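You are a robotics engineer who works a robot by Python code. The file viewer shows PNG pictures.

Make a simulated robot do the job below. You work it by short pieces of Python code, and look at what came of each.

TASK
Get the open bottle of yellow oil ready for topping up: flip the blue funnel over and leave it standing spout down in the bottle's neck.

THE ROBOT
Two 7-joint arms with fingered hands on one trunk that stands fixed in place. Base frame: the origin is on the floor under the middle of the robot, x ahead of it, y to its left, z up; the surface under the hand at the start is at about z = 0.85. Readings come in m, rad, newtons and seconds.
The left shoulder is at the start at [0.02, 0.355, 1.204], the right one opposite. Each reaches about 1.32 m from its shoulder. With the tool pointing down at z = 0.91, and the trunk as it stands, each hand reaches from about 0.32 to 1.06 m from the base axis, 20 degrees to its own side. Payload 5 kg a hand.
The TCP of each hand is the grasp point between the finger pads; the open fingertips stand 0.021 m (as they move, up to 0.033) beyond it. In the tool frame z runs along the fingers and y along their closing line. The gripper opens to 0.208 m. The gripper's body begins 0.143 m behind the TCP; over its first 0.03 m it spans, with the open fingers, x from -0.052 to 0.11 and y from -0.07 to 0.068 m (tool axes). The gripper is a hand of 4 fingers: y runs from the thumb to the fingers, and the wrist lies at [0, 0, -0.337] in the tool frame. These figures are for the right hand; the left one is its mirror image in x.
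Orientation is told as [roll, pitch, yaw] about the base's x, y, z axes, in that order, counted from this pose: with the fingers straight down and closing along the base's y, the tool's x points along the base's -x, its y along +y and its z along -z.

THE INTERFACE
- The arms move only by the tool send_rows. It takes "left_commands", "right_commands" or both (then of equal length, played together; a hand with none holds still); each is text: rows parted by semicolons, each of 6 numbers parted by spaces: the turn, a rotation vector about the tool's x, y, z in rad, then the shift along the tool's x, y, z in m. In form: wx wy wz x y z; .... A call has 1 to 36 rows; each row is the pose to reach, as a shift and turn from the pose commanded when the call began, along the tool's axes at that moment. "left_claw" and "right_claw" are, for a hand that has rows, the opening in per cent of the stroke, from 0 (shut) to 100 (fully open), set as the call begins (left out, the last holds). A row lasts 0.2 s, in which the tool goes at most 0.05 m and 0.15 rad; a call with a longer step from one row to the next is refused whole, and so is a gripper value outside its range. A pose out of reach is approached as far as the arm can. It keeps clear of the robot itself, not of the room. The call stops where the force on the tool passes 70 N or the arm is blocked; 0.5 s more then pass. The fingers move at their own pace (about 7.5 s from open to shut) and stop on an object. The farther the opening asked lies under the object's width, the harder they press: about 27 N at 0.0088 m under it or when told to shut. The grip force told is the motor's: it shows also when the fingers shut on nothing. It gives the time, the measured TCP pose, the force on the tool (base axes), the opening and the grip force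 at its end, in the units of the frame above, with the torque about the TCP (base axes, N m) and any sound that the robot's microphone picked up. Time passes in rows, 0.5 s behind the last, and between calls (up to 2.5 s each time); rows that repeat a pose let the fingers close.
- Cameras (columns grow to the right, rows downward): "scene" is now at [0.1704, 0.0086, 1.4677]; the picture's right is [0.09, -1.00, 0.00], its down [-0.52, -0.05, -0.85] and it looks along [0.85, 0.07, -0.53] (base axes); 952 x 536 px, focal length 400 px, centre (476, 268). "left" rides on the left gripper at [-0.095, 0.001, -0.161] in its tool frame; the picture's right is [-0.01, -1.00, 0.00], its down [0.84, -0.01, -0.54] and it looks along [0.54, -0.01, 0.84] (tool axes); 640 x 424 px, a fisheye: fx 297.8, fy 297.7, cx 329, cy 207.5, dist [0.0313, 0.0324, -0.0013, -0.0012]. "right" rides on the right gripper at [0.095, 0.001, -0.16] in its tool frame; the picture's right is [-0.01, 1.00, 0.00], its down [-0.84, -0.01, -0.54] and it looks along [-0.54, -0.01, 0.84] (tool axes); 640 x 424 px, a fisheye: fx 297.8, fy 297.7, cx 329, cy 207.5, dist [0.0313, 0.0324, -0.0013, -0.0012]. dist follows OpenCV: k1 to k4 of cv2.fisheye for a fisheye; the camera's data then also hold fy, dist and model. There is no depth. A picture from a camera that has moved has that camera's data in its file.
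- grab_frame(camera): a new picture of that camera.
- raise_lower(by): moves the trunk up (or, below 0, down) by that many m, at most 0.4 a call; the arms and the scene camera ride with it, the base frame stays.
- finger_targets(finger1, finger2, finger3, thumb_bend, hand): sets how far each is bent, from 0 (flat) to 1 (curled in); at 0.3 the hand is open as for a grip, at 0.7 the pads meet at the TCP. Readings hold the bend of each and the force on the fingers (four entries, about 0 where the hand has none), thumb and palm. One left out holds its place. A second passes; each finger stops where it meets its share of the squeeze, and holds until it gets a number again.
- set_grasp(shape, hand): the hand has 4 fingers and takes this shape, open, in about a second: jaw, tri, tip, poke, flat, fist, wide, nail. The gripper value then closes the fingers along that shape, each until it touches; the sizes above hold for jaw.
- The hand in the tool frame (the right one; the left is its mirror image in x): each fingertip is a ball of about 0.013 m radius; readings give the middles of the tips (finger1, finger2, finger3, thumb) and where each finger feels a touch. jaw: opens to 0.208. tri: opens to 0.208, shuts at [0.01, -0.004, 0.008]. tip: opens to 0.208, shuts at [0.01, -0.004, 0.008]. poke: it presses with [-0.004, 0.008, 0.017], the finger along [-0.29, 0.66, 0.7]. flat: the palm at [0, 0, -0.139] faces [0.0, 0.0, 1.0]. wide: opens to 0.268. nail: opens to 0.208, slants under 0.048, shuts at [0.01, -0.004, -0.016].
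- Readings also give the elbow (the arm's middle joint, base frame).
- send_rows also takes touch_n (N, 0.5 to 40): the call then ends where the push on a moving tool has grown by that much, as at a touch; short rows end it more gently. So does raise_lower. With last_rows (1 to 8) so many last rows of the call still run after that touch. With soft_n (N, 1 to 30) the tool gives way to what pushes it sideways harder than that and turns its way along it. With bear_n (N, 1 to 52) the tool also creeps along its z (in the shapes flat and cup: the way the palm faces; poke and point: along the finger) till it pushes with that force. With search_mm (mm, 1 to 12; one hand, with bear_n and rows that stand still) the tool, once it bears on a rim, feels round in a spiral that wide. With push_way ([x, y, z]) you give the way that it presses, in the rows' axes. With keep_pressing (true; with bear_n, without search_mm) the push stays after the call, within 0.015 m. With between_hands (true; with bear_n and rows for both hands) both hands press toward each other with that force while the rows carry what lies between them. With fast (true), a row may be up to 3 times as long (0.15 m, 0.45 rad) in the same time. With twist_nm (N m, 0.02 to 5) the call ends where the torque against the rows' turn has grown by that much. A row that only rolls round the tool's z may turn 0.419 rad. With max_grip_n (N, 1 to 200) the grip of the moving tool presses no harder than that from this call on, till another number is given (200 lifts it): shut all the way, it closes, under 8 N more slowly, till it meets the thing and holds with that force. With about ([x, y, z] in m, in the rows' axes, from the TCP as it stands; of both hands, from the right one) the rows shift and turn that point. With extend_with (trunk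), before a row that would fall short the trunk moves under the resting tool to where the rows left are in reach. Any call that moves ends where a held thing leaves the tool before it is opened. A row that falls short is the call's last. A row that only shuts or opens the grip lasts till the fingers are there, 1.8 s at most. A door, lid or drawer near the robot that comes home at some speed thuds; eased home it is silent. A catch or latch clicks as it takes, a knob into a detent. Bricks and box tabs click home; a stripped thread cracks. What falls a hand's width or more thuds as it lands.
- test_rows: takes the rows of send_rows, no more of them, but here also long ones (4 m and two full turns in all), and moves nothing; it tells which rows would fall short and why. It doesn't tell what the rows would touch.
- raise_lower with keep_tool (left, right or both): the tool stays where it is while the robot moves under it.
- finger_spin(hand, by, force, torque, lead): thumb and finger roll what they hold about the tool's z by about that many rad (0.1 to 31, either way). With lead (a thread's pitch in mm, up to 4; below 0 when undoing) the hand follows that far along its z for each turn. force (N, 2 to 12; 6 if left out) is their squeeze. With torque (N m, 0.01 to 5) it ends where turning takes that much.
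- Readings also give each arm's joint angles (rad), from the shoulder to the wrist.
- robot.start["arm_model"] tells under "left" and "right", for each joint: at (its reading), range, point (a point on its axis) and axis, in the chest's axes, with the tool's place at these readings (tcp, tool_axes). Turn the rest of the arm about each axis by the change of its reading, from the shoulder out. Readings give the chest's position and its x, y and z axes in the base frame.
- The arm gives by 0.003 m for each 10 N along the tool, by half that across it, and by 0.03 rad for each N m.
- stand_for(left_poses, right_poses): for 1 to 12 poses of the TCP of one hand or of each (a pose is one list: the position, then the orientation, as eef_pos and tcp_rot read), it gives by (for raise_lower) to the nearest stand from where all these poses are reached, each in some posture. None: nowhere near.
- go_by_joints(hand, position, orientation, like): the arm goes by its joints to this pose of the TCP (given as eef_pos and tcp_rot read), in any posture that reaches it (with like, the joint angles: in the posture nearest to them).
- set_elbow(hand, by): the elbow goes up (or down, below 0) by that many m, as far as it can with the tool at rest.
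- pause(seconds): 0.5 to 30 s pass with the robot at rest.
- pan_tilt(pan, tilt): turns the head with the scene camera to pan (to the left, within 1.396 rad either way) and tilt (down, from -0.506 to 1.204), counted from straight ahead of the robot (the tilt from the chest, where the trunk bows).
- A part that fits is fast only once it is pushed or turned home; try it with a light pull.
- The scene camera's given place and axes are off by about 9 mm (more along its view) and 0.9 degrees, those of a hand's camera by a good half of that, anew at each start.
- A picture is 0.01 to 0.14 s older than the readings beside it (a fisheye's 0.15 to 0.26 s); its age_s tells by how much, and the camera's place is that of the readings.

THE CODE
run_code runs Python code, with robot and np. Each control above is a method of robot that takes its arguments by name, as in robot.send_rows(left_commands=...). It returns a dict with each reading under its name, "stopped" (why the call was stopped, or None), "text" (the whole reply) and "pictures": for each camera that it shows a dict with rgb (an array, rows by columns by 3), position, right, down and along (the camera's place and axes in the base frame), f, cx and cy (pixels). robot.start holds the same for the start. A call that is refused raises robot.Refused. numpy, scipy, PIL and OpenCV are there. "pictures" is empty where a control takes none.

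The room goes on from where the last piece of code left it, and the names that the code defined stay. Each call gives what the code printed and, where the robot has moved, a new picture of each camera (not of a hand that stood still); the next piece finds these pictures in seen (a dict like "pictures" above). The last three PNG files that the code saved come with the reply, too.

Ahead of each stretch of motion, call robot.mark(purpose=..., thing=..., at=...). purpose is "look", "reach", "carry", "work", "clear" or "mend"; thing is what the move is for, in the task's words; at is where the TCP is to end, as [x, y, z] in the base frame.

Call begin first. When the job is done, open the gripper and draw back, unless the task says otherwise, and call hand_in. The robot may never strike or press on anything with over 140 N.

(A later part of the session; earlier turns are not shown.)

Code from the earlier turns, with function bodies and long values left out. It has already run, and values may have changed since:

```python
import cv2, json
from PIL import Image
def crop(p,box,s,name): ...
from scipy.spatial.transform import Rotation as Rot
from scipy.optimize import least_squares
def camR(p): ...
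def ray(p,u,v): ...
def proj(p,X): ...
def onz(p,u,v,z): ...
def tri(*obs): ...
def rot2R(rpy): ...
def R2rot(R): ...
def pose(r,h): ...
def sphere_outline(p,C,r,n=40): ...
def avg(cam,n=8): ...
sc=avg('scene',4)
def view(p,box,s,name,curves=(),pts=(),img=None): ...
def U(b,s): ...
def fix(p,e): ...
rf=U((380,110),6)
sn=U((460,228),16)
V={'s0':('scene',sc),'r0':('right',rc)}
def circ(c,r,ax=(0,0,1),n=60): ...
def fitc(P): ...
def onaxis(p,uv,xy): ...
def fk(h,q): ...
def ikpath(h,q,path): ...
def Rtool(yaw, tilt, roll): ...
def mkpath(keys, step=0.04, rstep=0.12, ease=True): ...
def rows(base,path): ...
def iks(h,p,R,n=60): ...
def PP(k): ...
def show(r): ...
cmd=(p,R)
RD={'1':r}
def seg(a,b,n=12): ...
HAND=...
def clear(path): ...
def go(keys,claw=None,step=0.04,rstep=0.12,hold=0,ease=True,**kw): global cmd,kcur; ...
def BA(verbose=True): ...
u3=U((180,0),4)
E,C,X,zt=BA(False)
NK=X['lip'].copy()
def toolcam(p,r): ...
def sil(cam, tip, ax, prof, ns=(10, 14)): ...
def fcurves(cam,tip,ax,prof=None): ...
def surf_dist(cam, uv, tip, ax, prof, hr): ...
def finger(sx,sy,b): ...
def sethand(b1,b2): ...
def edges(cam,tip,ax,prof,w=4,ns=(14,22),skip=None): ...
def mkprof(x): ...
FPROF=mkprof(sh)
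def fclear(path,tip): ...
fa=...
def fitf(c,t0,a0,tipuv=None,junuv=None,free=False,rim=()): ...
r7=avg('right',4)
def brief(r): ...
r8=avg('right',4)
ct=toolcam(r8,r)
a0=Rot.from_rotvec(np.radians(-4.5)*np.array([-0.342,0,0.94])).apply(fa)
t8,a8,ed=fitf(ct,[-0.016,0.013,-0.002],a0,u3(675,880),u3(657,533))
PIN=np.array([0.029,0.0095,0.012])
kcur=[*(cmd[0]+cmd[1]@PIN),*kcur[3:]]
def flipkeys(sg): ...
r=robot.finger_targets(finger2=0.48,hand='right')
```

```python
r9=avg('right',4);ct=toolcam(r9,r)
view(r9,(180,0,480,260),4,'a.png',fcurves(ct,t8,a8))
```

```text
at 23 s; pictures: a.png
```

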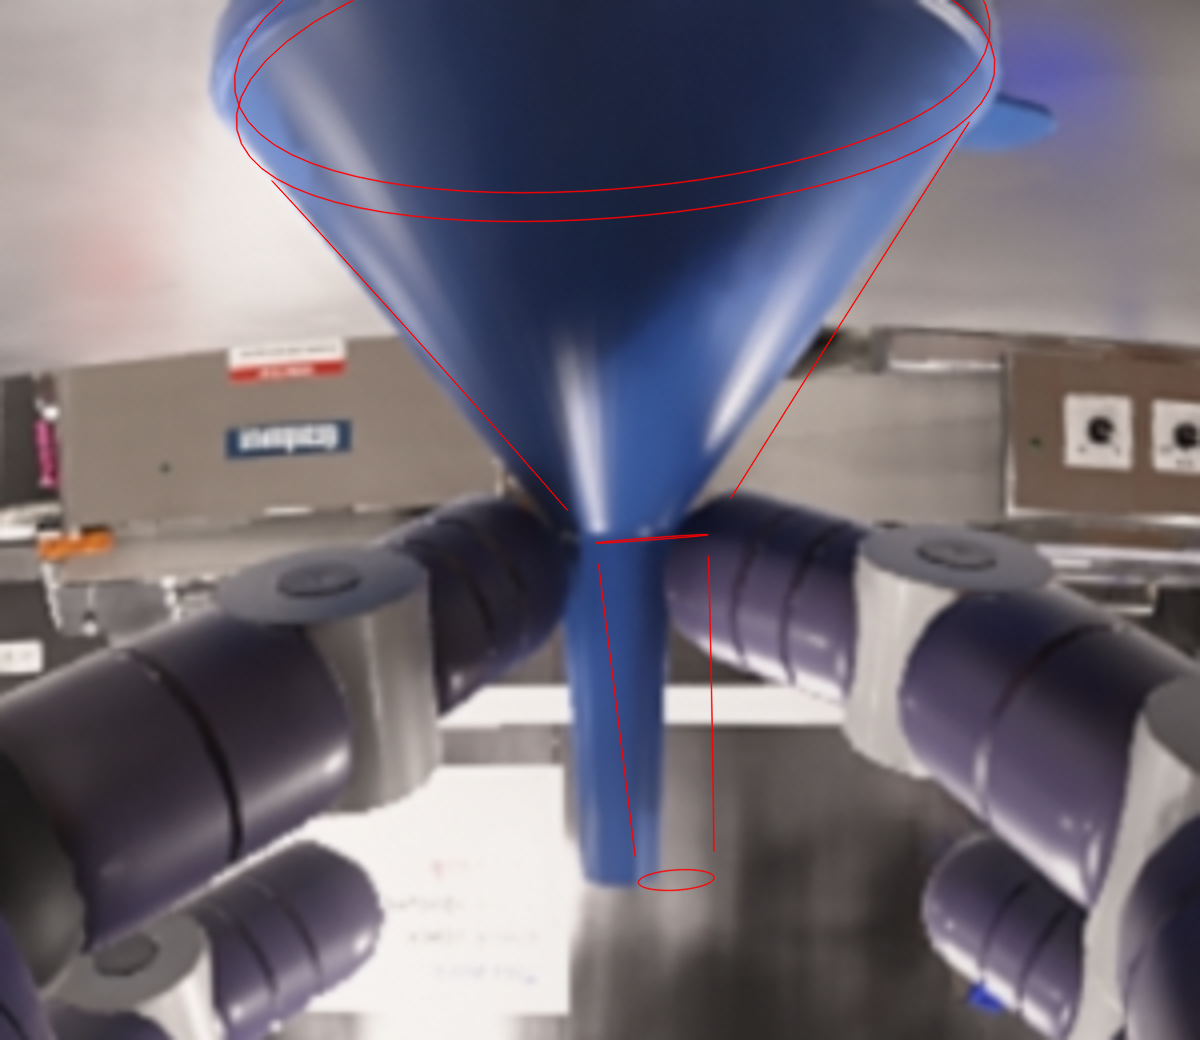

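```python
t9,a9,ed=fitf(ct,[-0.017,0.004,-0.002],fa,u3(621,878),u3(615,534))
PIN=np.array([0.029,0.0055,0.012]);kcur=[*(cmd[0]+cmd[1]@PIN),*kcur[3:]]
ks=[[0.905,0.236,1.06,26,20,0],[0.905,0.226,1.18,27,18,5],[0.885,0.17,1.275,31,2,80],[0.842,0.065,1.26,38,-17,166],[*NK[:2],NK[2]+0.082,40,-20,181]]
path=mkpath([kcur]+ks,0.035,0.12);print(len(path),clear(path))
robot.mark(purpose='carry',thing='blue funnel',at=PP([*NK[:2],1.138,40,-20,181])[0].tolist())
if len(path)<=36: r=go(ks,step=0.035,rstep=0.12)
```

```text
tip [-0.0173  0.0028 -0.0009] axis [ 0.9397 -0.0048  0.3419] sd [0.0004 0.0001 0.0008 0.0032 0.003  0.0016] n 62 at x=.029 [0.029  0.0025 0.0159]
35 {'bottle': (0.029, 'palm'), 'neck': (0.018, 'funnel'), 'post': (0.026, 'idle'), 'lever': (0.079, 'idle'), 'block': (0.025, 'fingers'), 'plate': (0.043, 'funnel'), 'wedge': (0.096, 'palm'), 'table': (0.03, 'funnel')}
stopped None
clock: 31.1
right_eef_pos: [0.8257, 0.0441, 1.1721]
right_tcp_rot: [-3.094, 1.221, 0.749]
right_wrist_force: [1.0, -0.1, -0.3]
right_ft_torque: [-0.03, -0.02, 0.05]
right_width: 0.0229
right_grasp_force: 11.4
right_shape: fingers
right_bend: [0.63, 0.48, 0.56, 0.71]
right_finger forces: [11.8, 0.1, 0.0, 0.1, 11.6, 0.0]
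right_fingertips: [[0.0285, 0.0271, 0.0142], [-0.0296, 0.0698, 0.0072], [-0.0294, -0.0494, 0.0078], [0.0294, -0.0091, 0.0051]]
right_touch: [[0.0287, 0.0188, 0.0131], -, -, [0.029, 0.0003, 0.01]]
right_joint angles: [0.632, 0.307, -0.721, 1.948, -0.148, -0.34, 2.363]
right_elbow: [0.3364, -0.4846, 0.8232]
right joints allow a turn about the tool's z of: [2.094, -6.283]
trunk travel left (down, up): [-0.582, 0.039]
chest position: [0.0007, 0.0001, 1.2048]
chest axes: [[1.0, 0.0001, -0.0007], [-0.0001, 1.0, -0.0001], [0.0007, 0.0001, 1.0]]
head pan, tilt: [0.086, 0.553]
rows 35 err [0.0013 0.0013 0.0007] [ 0.0002  0.0003 -0.    ]
at 31 s; pictures: scene, right
```

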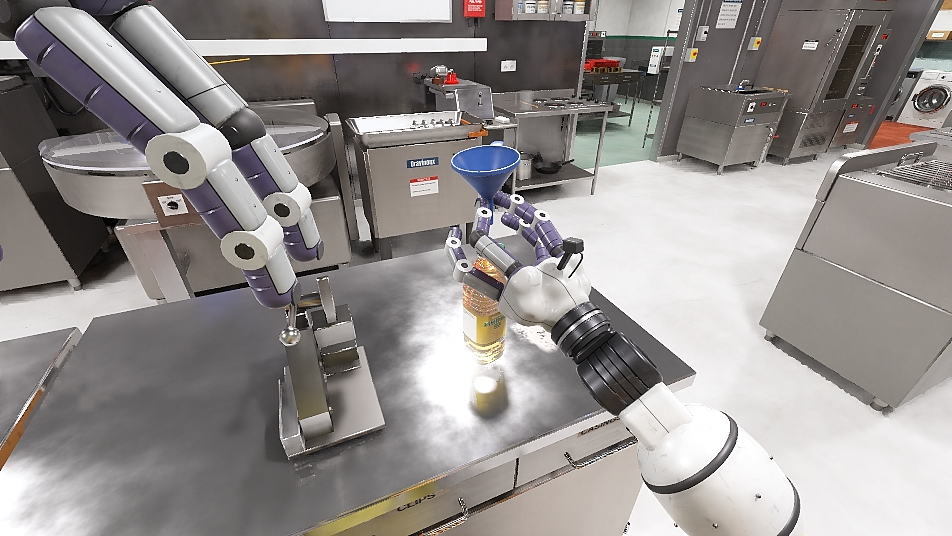

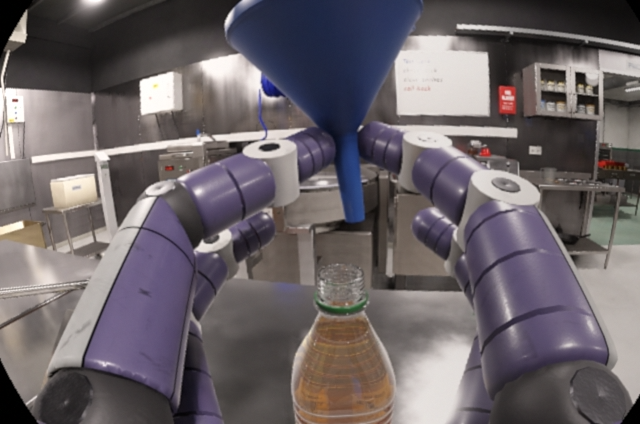

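```python
r10=avg('right',4);s10=avg('scene',4);RD['10']=r;V['r10']=('right',r10);V['s10']=('scene',s10)
cw=fix(r10,E['right']);csw=fix(s10,E['scene'])
nk=[circ(X['lip'],0.0155),circ(X['ring'],0.018)]
view(r10,(180,0,480,260),4,'a.png')
view(r10,(295,200,395,340),8,'b.png',[proj(cw,c) for c in nk])
view(s10,(435,130,555,270),8,'c.png',[proj(csw,c) for c in nk])
```

```text
at 31 s; pictures: a.png, b.png, c.png
```

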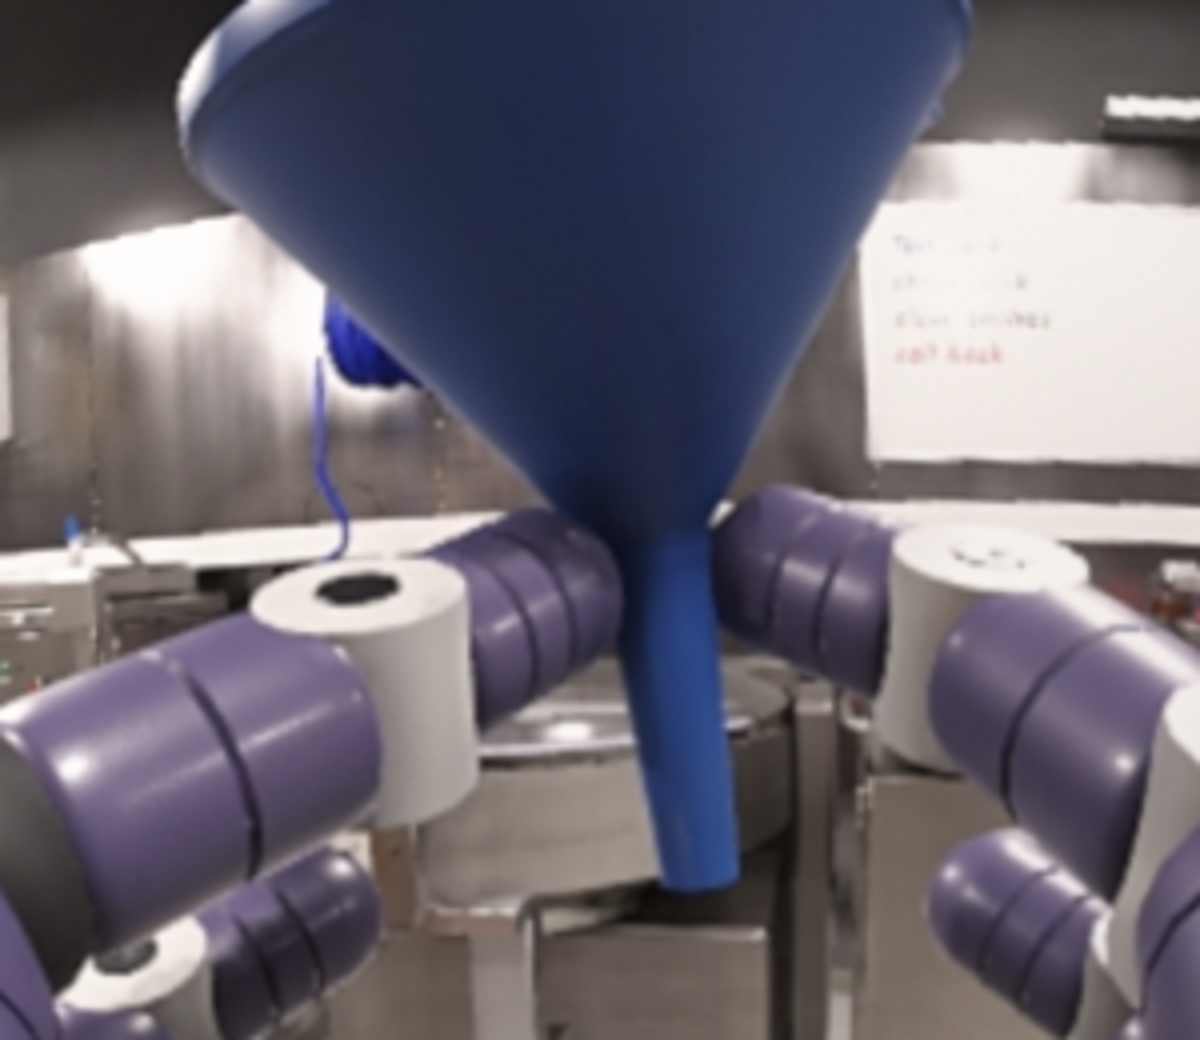

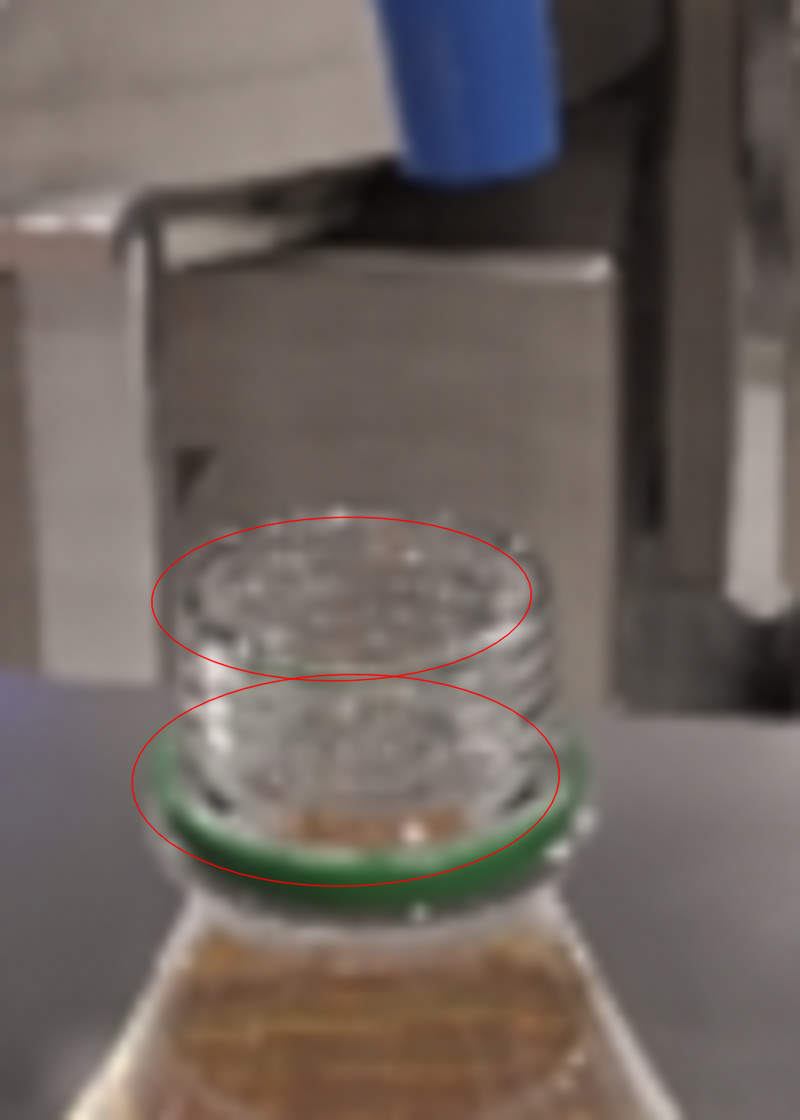

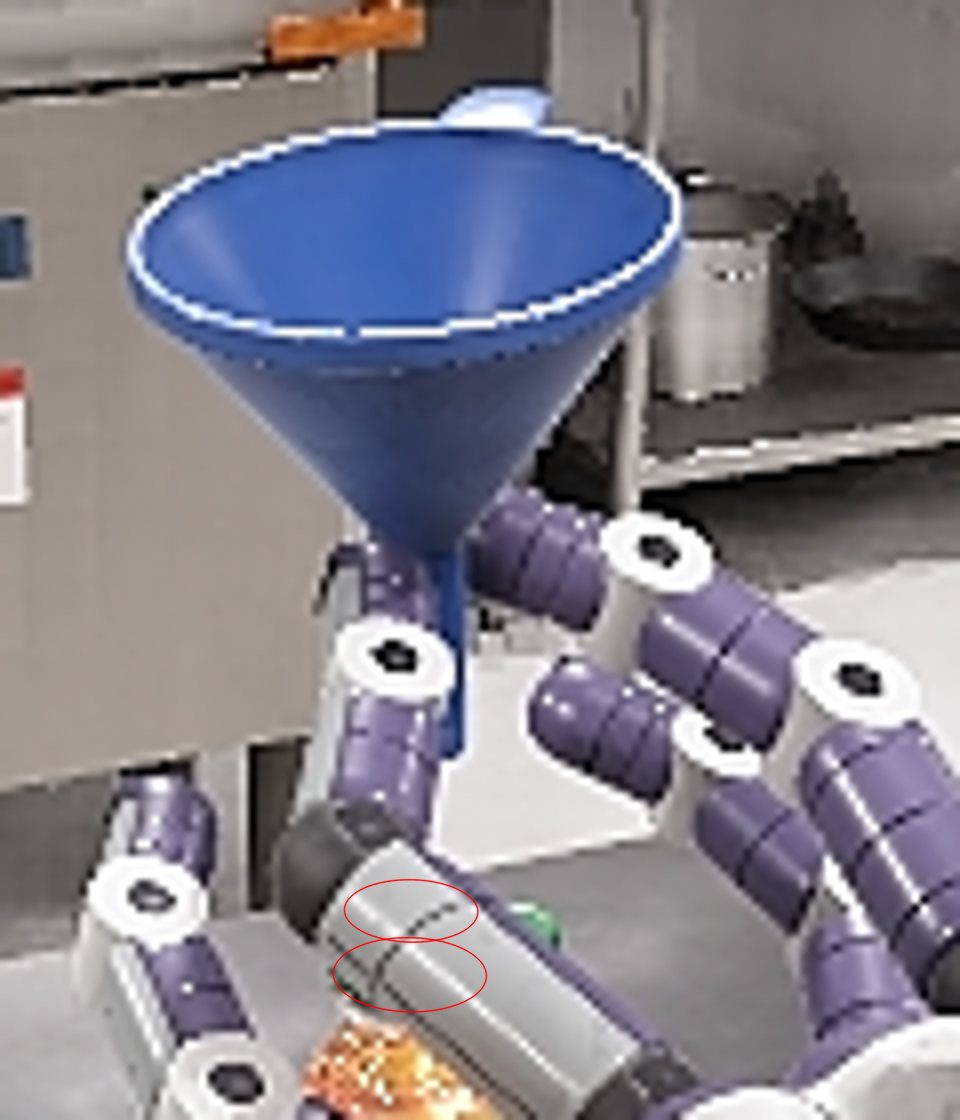

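```python
ub=U((295,200),8);uc=U((435,130),8)
cs0=fix(sc,E['scene'])
LIP=tri((cw,*ub(362,592)),(cs0,*sn(418,245)));RING=tri((cw,*ub(368,790)),(cs0,*sn(413,372)));print(LIP,RING)
print('3 views',tri((cw,*ub(368,790)),(cs0,*sn(413,372)),(C['r0'],*rf(510,620))))
TIP=tri((cw,*ub(481,162)),(csw,*uc(441,748)));print('tip',TIP)
rimS=[uc(*q) for q in[(133,250),(160,205),(250,158),(420,124),(560,132),(640,160),(678,210),(650,262),(560,303),(450,328),(330,332),(220,320),(150,285)]]
edH=[(u3(*q),1) for q in[(240,214),(320,287),(440,400),(540,495),(885,200),(850,265),(800,365),(735,485)]]+[(u3(*q),0) for q in[(622,660),(640,770),(658,865),(720,650),(728,760),(738,860)]]
edS=[(uc(*q),1) for q in[(200,358),(280,440),(350,515),(610,345),(550,420),(500,485)]]+[(uc(466,650),0),(uc(465,730),0)]
def fit2(cw,csw,t0,a0,tipH,rimS,edH,edS,tipS=None):
    def res(x):
        t=x[:3];a=np.array([x[3],x[4],1.]);a/=np.linalg.norm(a);sc_=x[5];pf=[(h*sc_,rr*sc_) for h,rr in FPROF];o=[]
        o.append([surf_dist(cw,q,t,a,pf,j)*1700/0.7 for q,j in edH]);o.append([surf_dist(csw,q,t,a,pf,j)*560/0.7 for q,j in edS])
        o.append((proj(cw,t)[0]-tipH)/0.4)
        if tipS is not None:o.append((proj(csw,t)[0]-tipS)/0.5)
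        c=t+a*0.125*sc_;rr=[]
        for q in rimS:
            oo,d=ray(csw,*q);P=oo+d*((c-oo)@a)/(d@a);P2=c+(P-c)/np.linalg.norm(P-c)*x[6];rr.append((proj(csw,P2)[0]-q)/0.4)
        return np.concatenate(o+rr+[[(sc_-1)/0.02,(x[6]-0.057*sc_)/0.001]])
    s=least_squares(res,[*t0,a0[0],a0[1],1,0.057],loss='soft_l1',x_scale=[.001]*3+[.01]*3+[.001]);a=np.array([s.x[3],s.x[4],1]);a/=np.linalg.norm(a)
    print(s.x,'rms',np.sqrt(np.mean(s.fun**2)),'tilt',np.degrees(np.arccos(a[2])));return s.x[:3],a,[(h*s.x[5],rr*s.x[5]) for h,rr in FPROF]
tw,aw,pf=fit2(cw,csw,TIP[0],[-0.08,0.1],ub(481,162),rimS,edH,edS,uc(441,748))
pm,Rm=pose(r,'right');tt=Rm.T@(tw-pm);at=Rm.T@aw;print('tool',tt,at,tt+at*(0.029-tt[0])/at[0])
view(r10,(180,0,480,340),3,'a.png',fcurves(cw,tw,aw,pf)+[proj(cw,circ(LIP[0],0.0155)),proj(cw,circ(RING[0],0.018))])
view(s10,(435,130,555,270),8,'c.png',fcurves(csw,tw,aw,pf))
```

```text
(array([0.8327, 0.0397, 1.1194]), [0.0, 0.0]) (array([0.8334, 0.0398, 1.101 ]), [0.001, 0.001])
3 views (array([0.8309, 0.0392, 1.1022]), [0.0013, 0.0013, 0.0008])
tip (array([0.8422, 0.0339, 1.1557]), [0.0006, 0.0006])
[ 0.8415  0.0335  1.1554 -0.1008  0.0806  1.0104  0.0563] rms 0.6127309368555045 tilt 7.353653059890271
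tool [-0.0171  0.0186 -0.0007] [ 0.9382 -0.1418  0.3159] [0.029  0.0116 0.0148]
at 31 s; pictures: a.png, c.png
```

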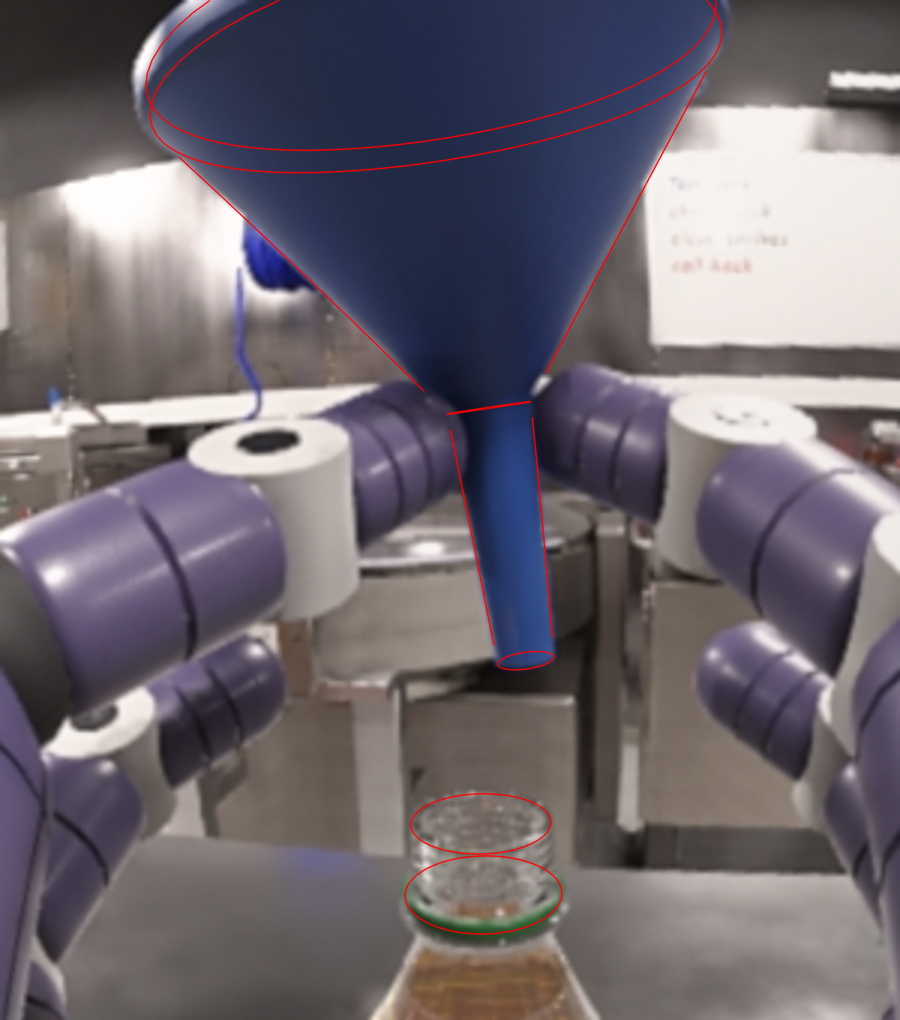

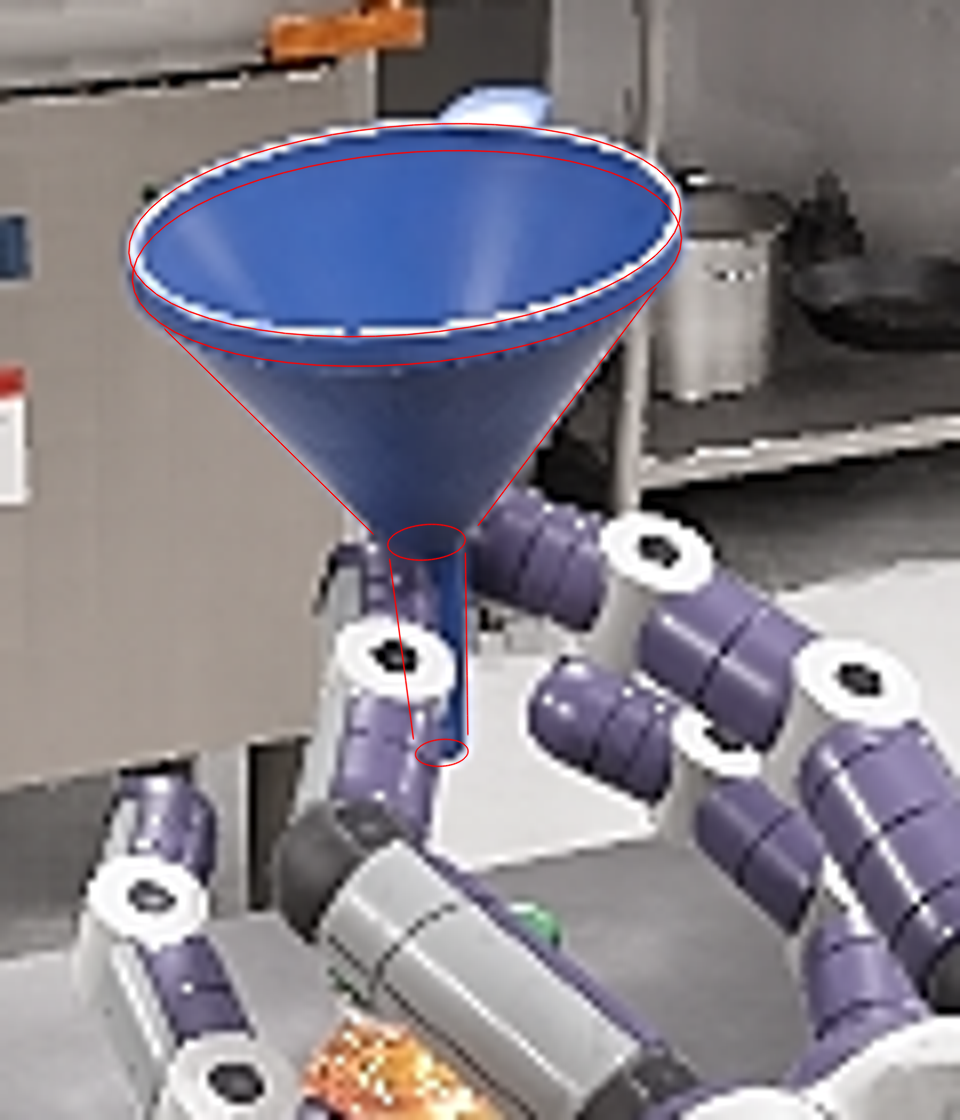

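```python
off=cmd[0]-pm   # reading against command
LIPc=np.array([0.8325,0.0397,1.1195])+off;print(LIPc)
PIN=tt+at*0.028   # the point of the axis that will end at the lip
kcur=[*(cmd[0]+cmd[1]@PIN),*kcur[3:]]
ori=[40,-19,185.5];Rp=Rtool(*ori);print('axis',Rp@at)
kin=[*(LIPc+0.001*Rp[:,1]),*ori];kab=[*(np.array(kin[:3])+(Rp@at)*0.034),*ori]
pe,_=PP(kin)
for t in r['right_fingertips']:
    w=pe+Rp@t-LIPc;print('finger r,z',np.hypot(*w[:2]).round(4),w[2].round(4))
print(clear([PP(kin)]))
robot.mark(purpose='carry',thing='blue funnel',at=pe.tolist())
r=go([kab],step=0.008,rstep=0.03)
r11=avg('right',4);s11=avg('scene',4);cw=fix(r11,E['right']);csw=fix(s11,E['scene']);pm,Rm=pose(r,'right')
view(r11,(290,110,410,290),6,'a.png',fcurves(cw,pm+Rm@tt,Rm@at,pf)+[proj(cw,circ(LIPc,0.0155))])
view(s11,(435,140,555,280),8,'c.png',fcurves(csw,pm+Rm@tt,Rm@at,pf)+[proj(csw,circ(LIPc,0.0155))])
view(r11,(305,195,395,285),10,'b.png')
```

```text
[0.8312 0.0384 1.1188]
axis [-0.0404  0.0329  0.9986]
finger r,z 0.0153 0.019
finger r,z 0.0539 -0.0418
finger r,z 0.0672 -0.0307
finger r,z 0.023 0.0202
{'bottle': (0.004, 'funnel'), 'neck': (-0.023, 'funnel'), 'post': (0.181, 'idle'), 'lever': (0.215, 'idle'), 'block': (0.176, 'idle'), 'plate': (0.235, 'idle'), 'wedge': (0.219, 'idle'), 'table': (0.088, 'wrist')}
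stopped None
clock: 32.6
right_eef_pos: [0.8168, 0.0474, 1.1437]
right_tcp_rot: [-2.874, 1.227, 0.978]
right_wrist_force: [-0.5, 0.5, -0.5]
right_ft_torque: [0.0, 0.0, 0.02]
right_width: 0.0229
right_grasp_force: 12.1
right_shape: fingers
right_bend: [0.63, 0.48, 0.56, 0.71]
right_finger forces: [11.8, 0.0, 0.1, 0.1, 11.6, 0.0]
right_fingertips: [[0.0285, 0.0271, 0.0142], [-0.0296, 0.0698, 0.0072], [-0.0294, -0.0494, 0.0078], [0.0294, -0.0091, 0.0051]]
right_touch: [[0.0292, 0.0179, 0.0128], -, -, [0.0285, 0.0007, 0.0094]]
right_joint angles: [0.574, 0.288, -0.707, 1.955, -0.133, -0.332, 2.374]
right_elbow: [0.3125, -0.4755, 0.8037]
right joints allow a turn about the tool's z of: [2.094, -6.283]
trunk travel left (down, up): [-0.582, 0.039]
chest position: [0.0006, 0.0, 1.2047]
chest axes: [[1.0, 0.0, -0.0006], [0.0, 1.0, 0.0], [0.0006, 0.0, 1.0]]
head pan, tilt: [0.086, 0.553]
rows 6 err [0.0001 0.0001 0.001 ] [-0.0033 -0.0002 -0.0028]
at 33 s; pictures: scene, right, a.png, c.png, b.png
```

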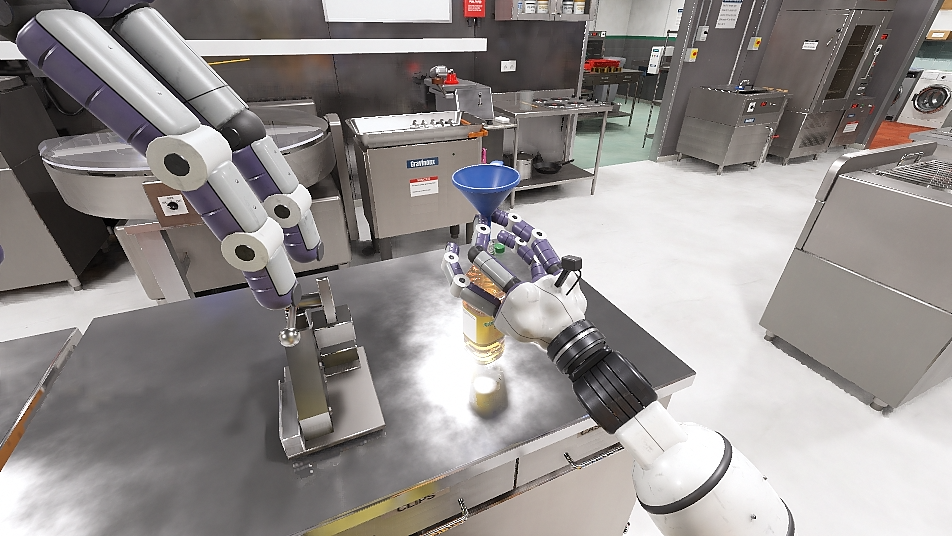

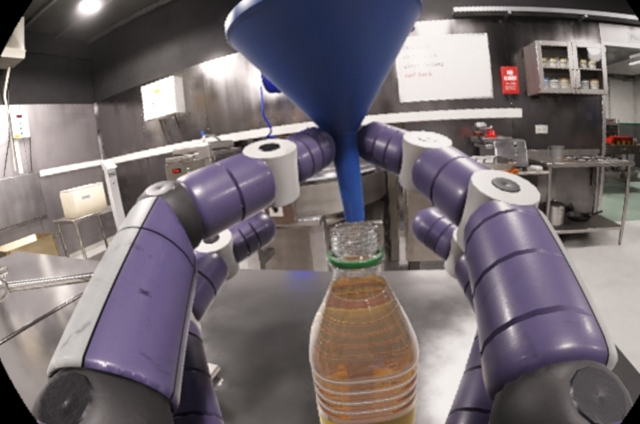

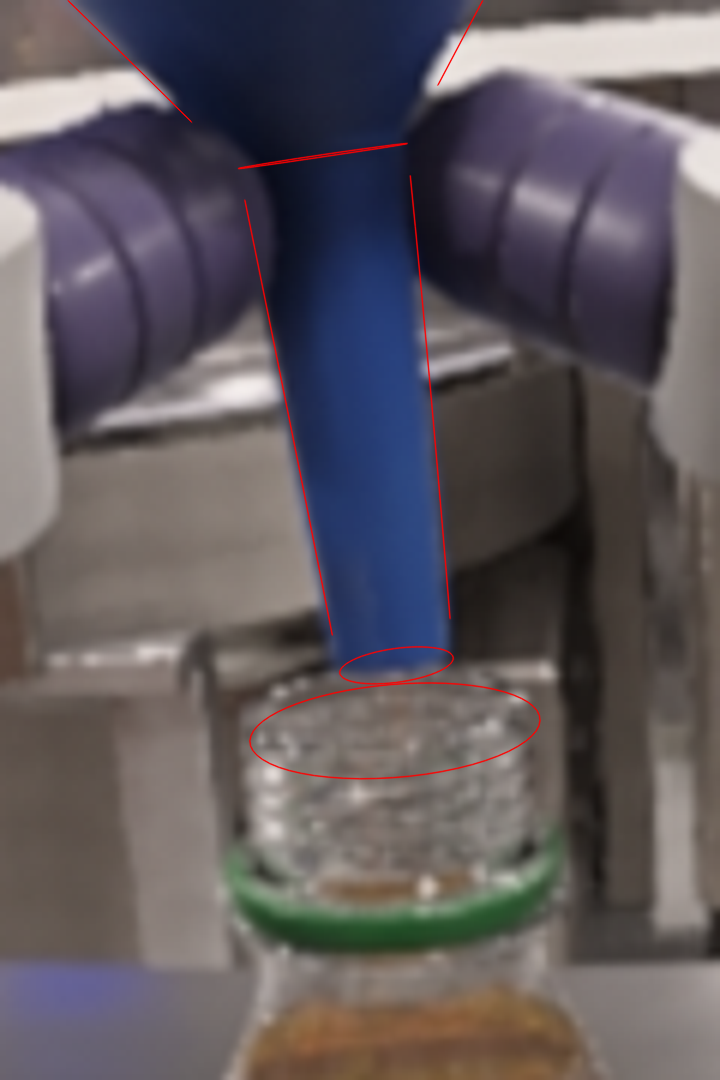

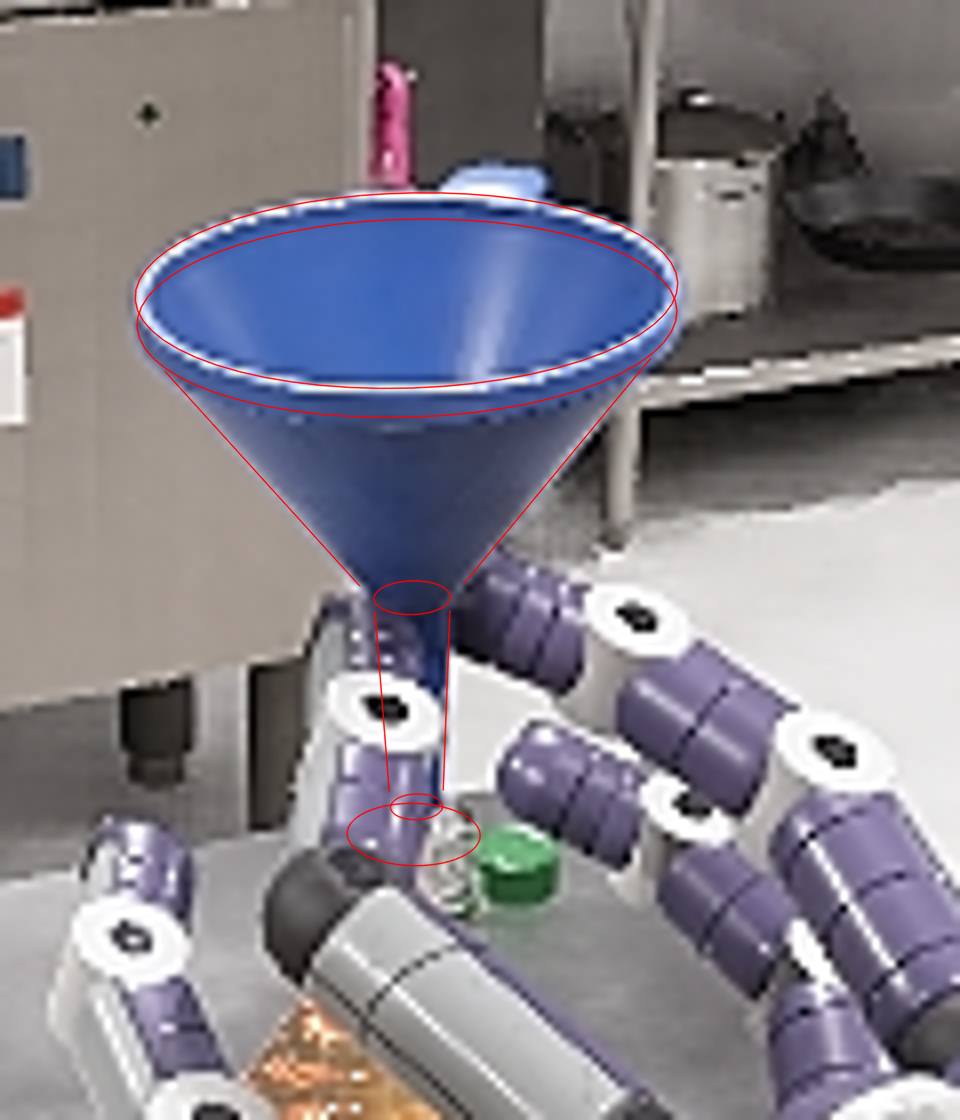

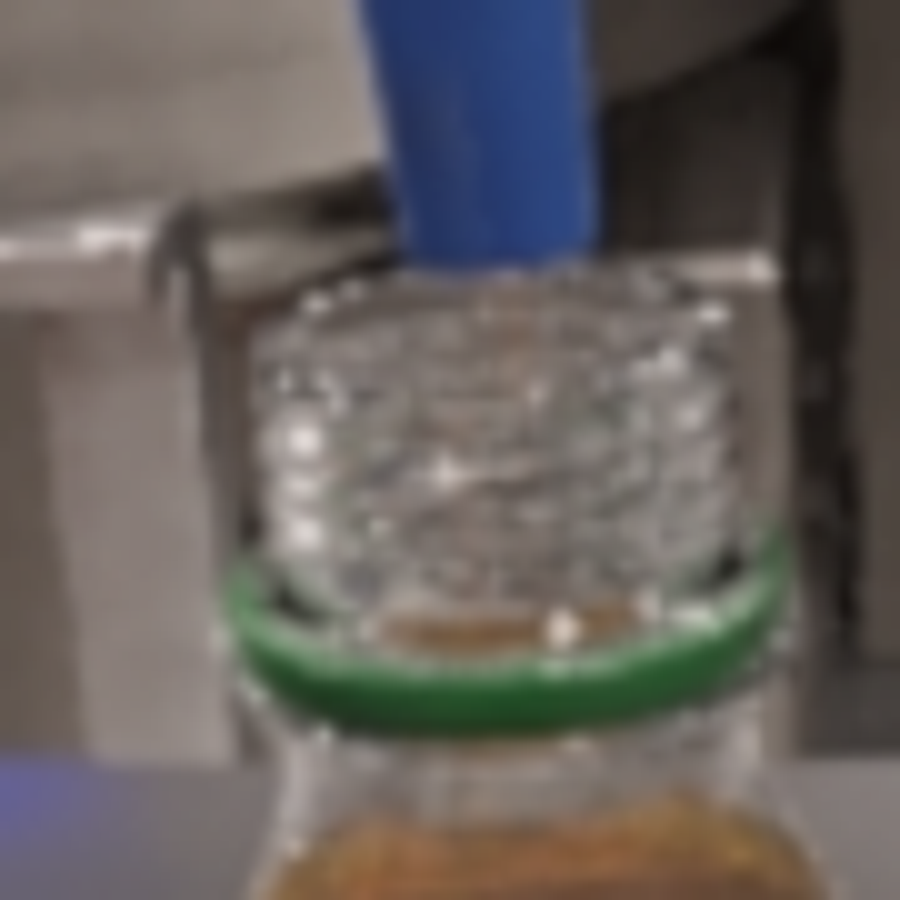

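```python
kin[2]-=0.001
r=go([kin],step=0.005,touch_n=3.0)
r12=avg('right',4);s12=avg('scene',2)
view(r12,(260,80,430,260),6,'a.png');view(s12,(435,160,555,300),7,'c.png')
```

```text
stopped None
clock: 34.7
right_eef_pos: [0.8188, 0.0458, 1.1081]
right_tcp_rot: [-2.876, 1.23, 0.977]
right_wrist_force: [0.6, -0.6, -0.3]
right_ft_torque: [0.01, -0.02, 0.01]
right_width: 0.0229
right_grasp_force: 11.6
right_shape: fingers
right_bend: [0.63, 0.48, 0.56, 0.71]
right_finger forces: [11.8, 0.1, 0.0, 0.1, 11.5, 0.0]
right_fingertips: [[0.0285, 0.0271, 0.0142], [-0.0296, 0.0698, 0.0072], [-0.0294, -0.0494, 0.0078], [0.0294, -0.0091, 0.0051]]
right_touch: [[0.0287, 0.0194, 0.0128], -, -, [0.0293, 0.0012, 0.0103]]
right_joint angles: [0.524, 0.283, -0.698, 1.925, -0.178, -0.269, 2.382]
right_elbow: [0.2879, -0.4732, 0.7879]
right joints allow a turn about the tool's z of: [2.269, -6.283]
trunk travel left (down, up): [-0.582, 0.039]
chest position: [0.0007, 0.0, 1.2043]
chest axes: [[1.0, 0.0, -0.0007], [0.0, 1.0, 0.0], [0.0007, 0.0, 1.0]]
head pan, tilt: [0.086, 0.553]
rows 9 err [ 0.0008 -0.0004  0.0003] [-0.0023 -0.003  -0.0039]
at 35 s; pictures: scene, right, a.png, c.png
```

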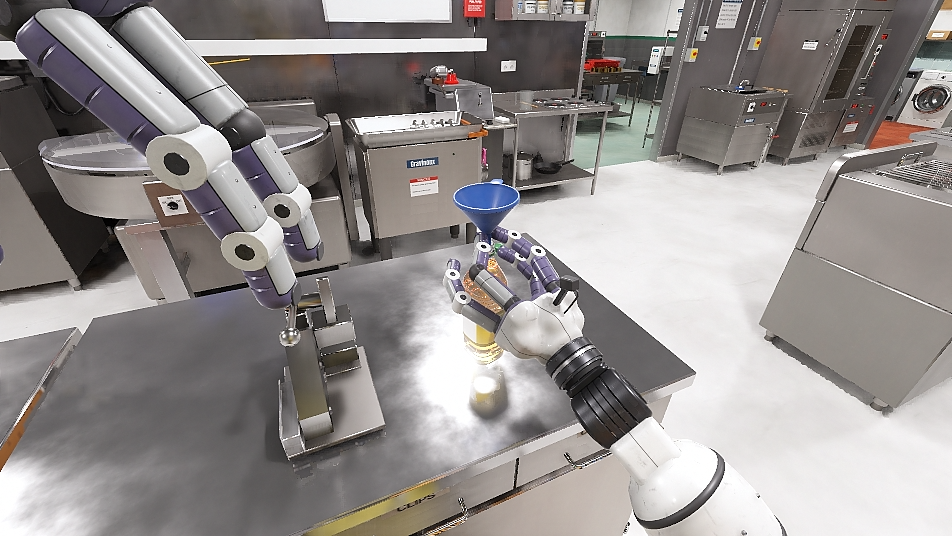

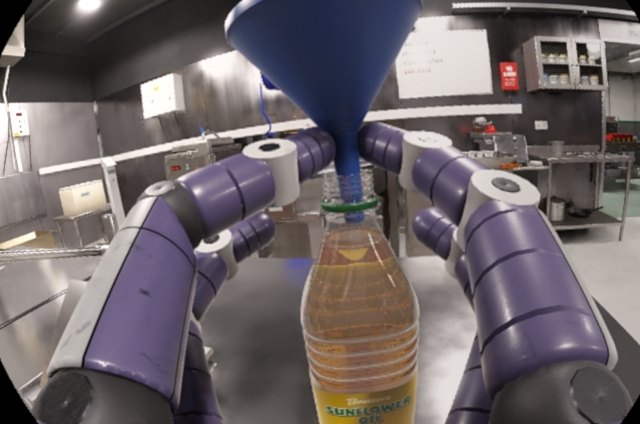

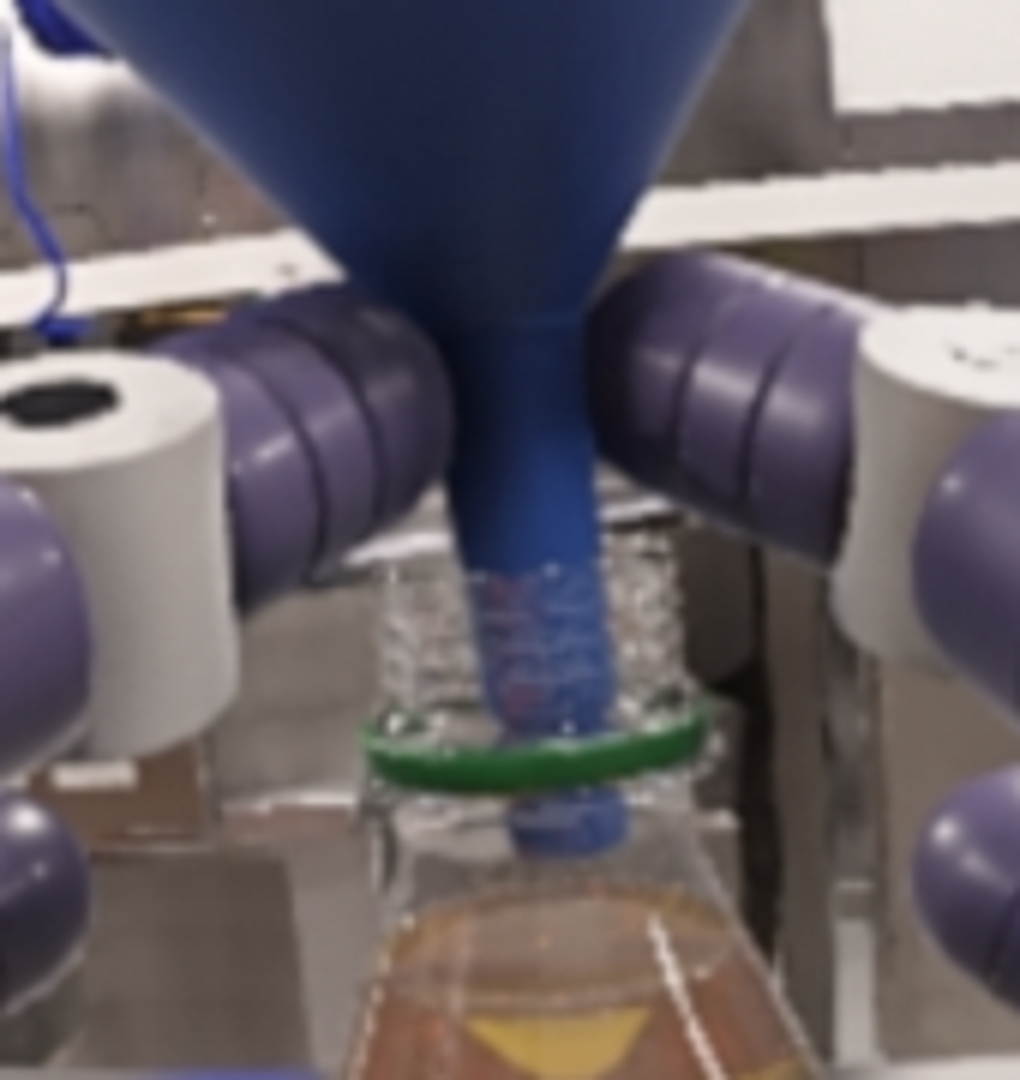

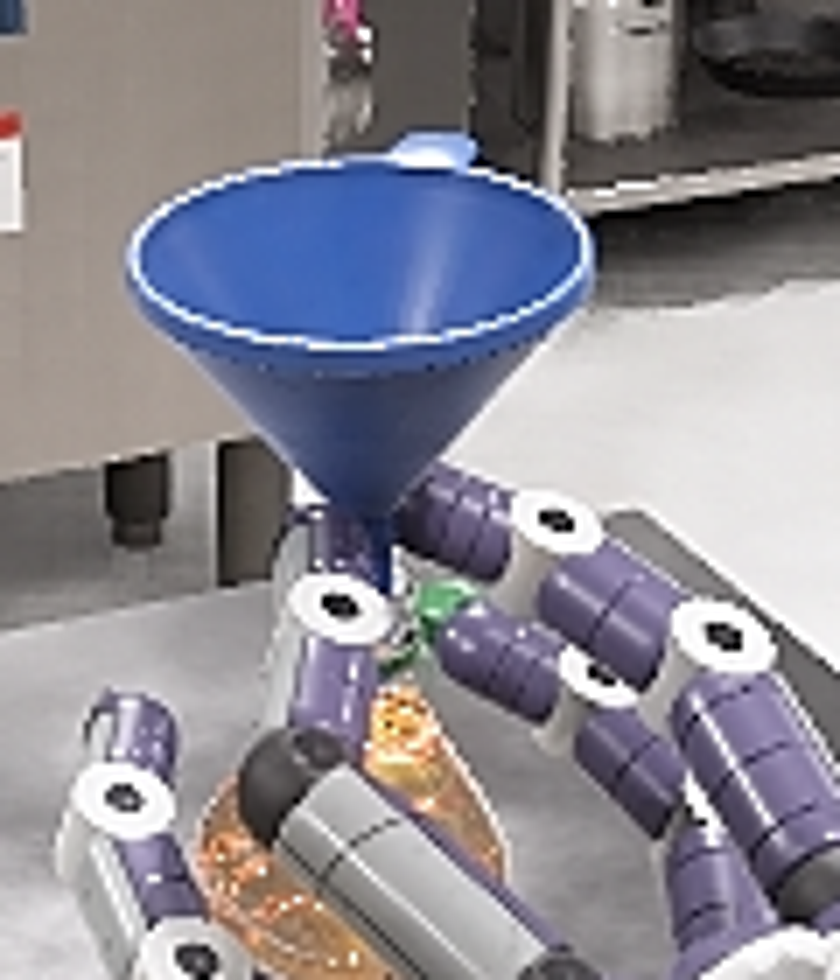

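```python
robot.mark(purpose='clear',thing='blue funnel',at=cmd[0].tolist())
r=robot.finger_targets(finger1=0.47,thumb_bend=0.54,hand='right');show(r)
r13=avg('right',2);s13=avg('scene',2)
view(r13,(210,0,490,300),4,'a.png');view(s13,(435,160,555,300),7,'c.png')
```

```text
stopped None
clock: 36.0
right_eef_pos: [0.8181, 0.0455, 1.1081]
right_tcp_rot: [-2.876, 1.23, 0.977]
right_wrist_force: [0.7, -0.2, -0.4]
right_mean force: [-0.04, 0.06, -0.18]
right_ft_torque: [0.0, -0.05, -0.01]
right_width: 0.0974
right_grasp_force: 0.2
right_shape: fingers
right_bend: [0.52, 0.48, 0.56, 0.54]
right_finger forces: [0.0, 0.0, 0.0, 0.0, 0.1, 0.0]
right_fingertips: [[0.0286, 0.0591, 0.014], [-0.0296, 0.0698, 0.0072], [-0.0294, -0.0494, 0.0078], [0.0292, -0.0529, 0.0076]]
right_joint angles: [0.524, 0.283, -0.698, 1.925, -0.176, -0.269, 2.382]
right_elbow: [0.2935, -0.4733, 0.7914]
trunk travel left (down, up): [-0.582, 0.039]
chest position: [0.0006, 0.0, 1.2044]
chest axes: [[1.0, 0.0, -0.0006], [0.0, 1.0, 0.0], [0.0006, 0.0, 1.0]]
head pan, tilt: [0.086, 0.553]
at 36 s; pictures: scene, right, a.png, c.png
```

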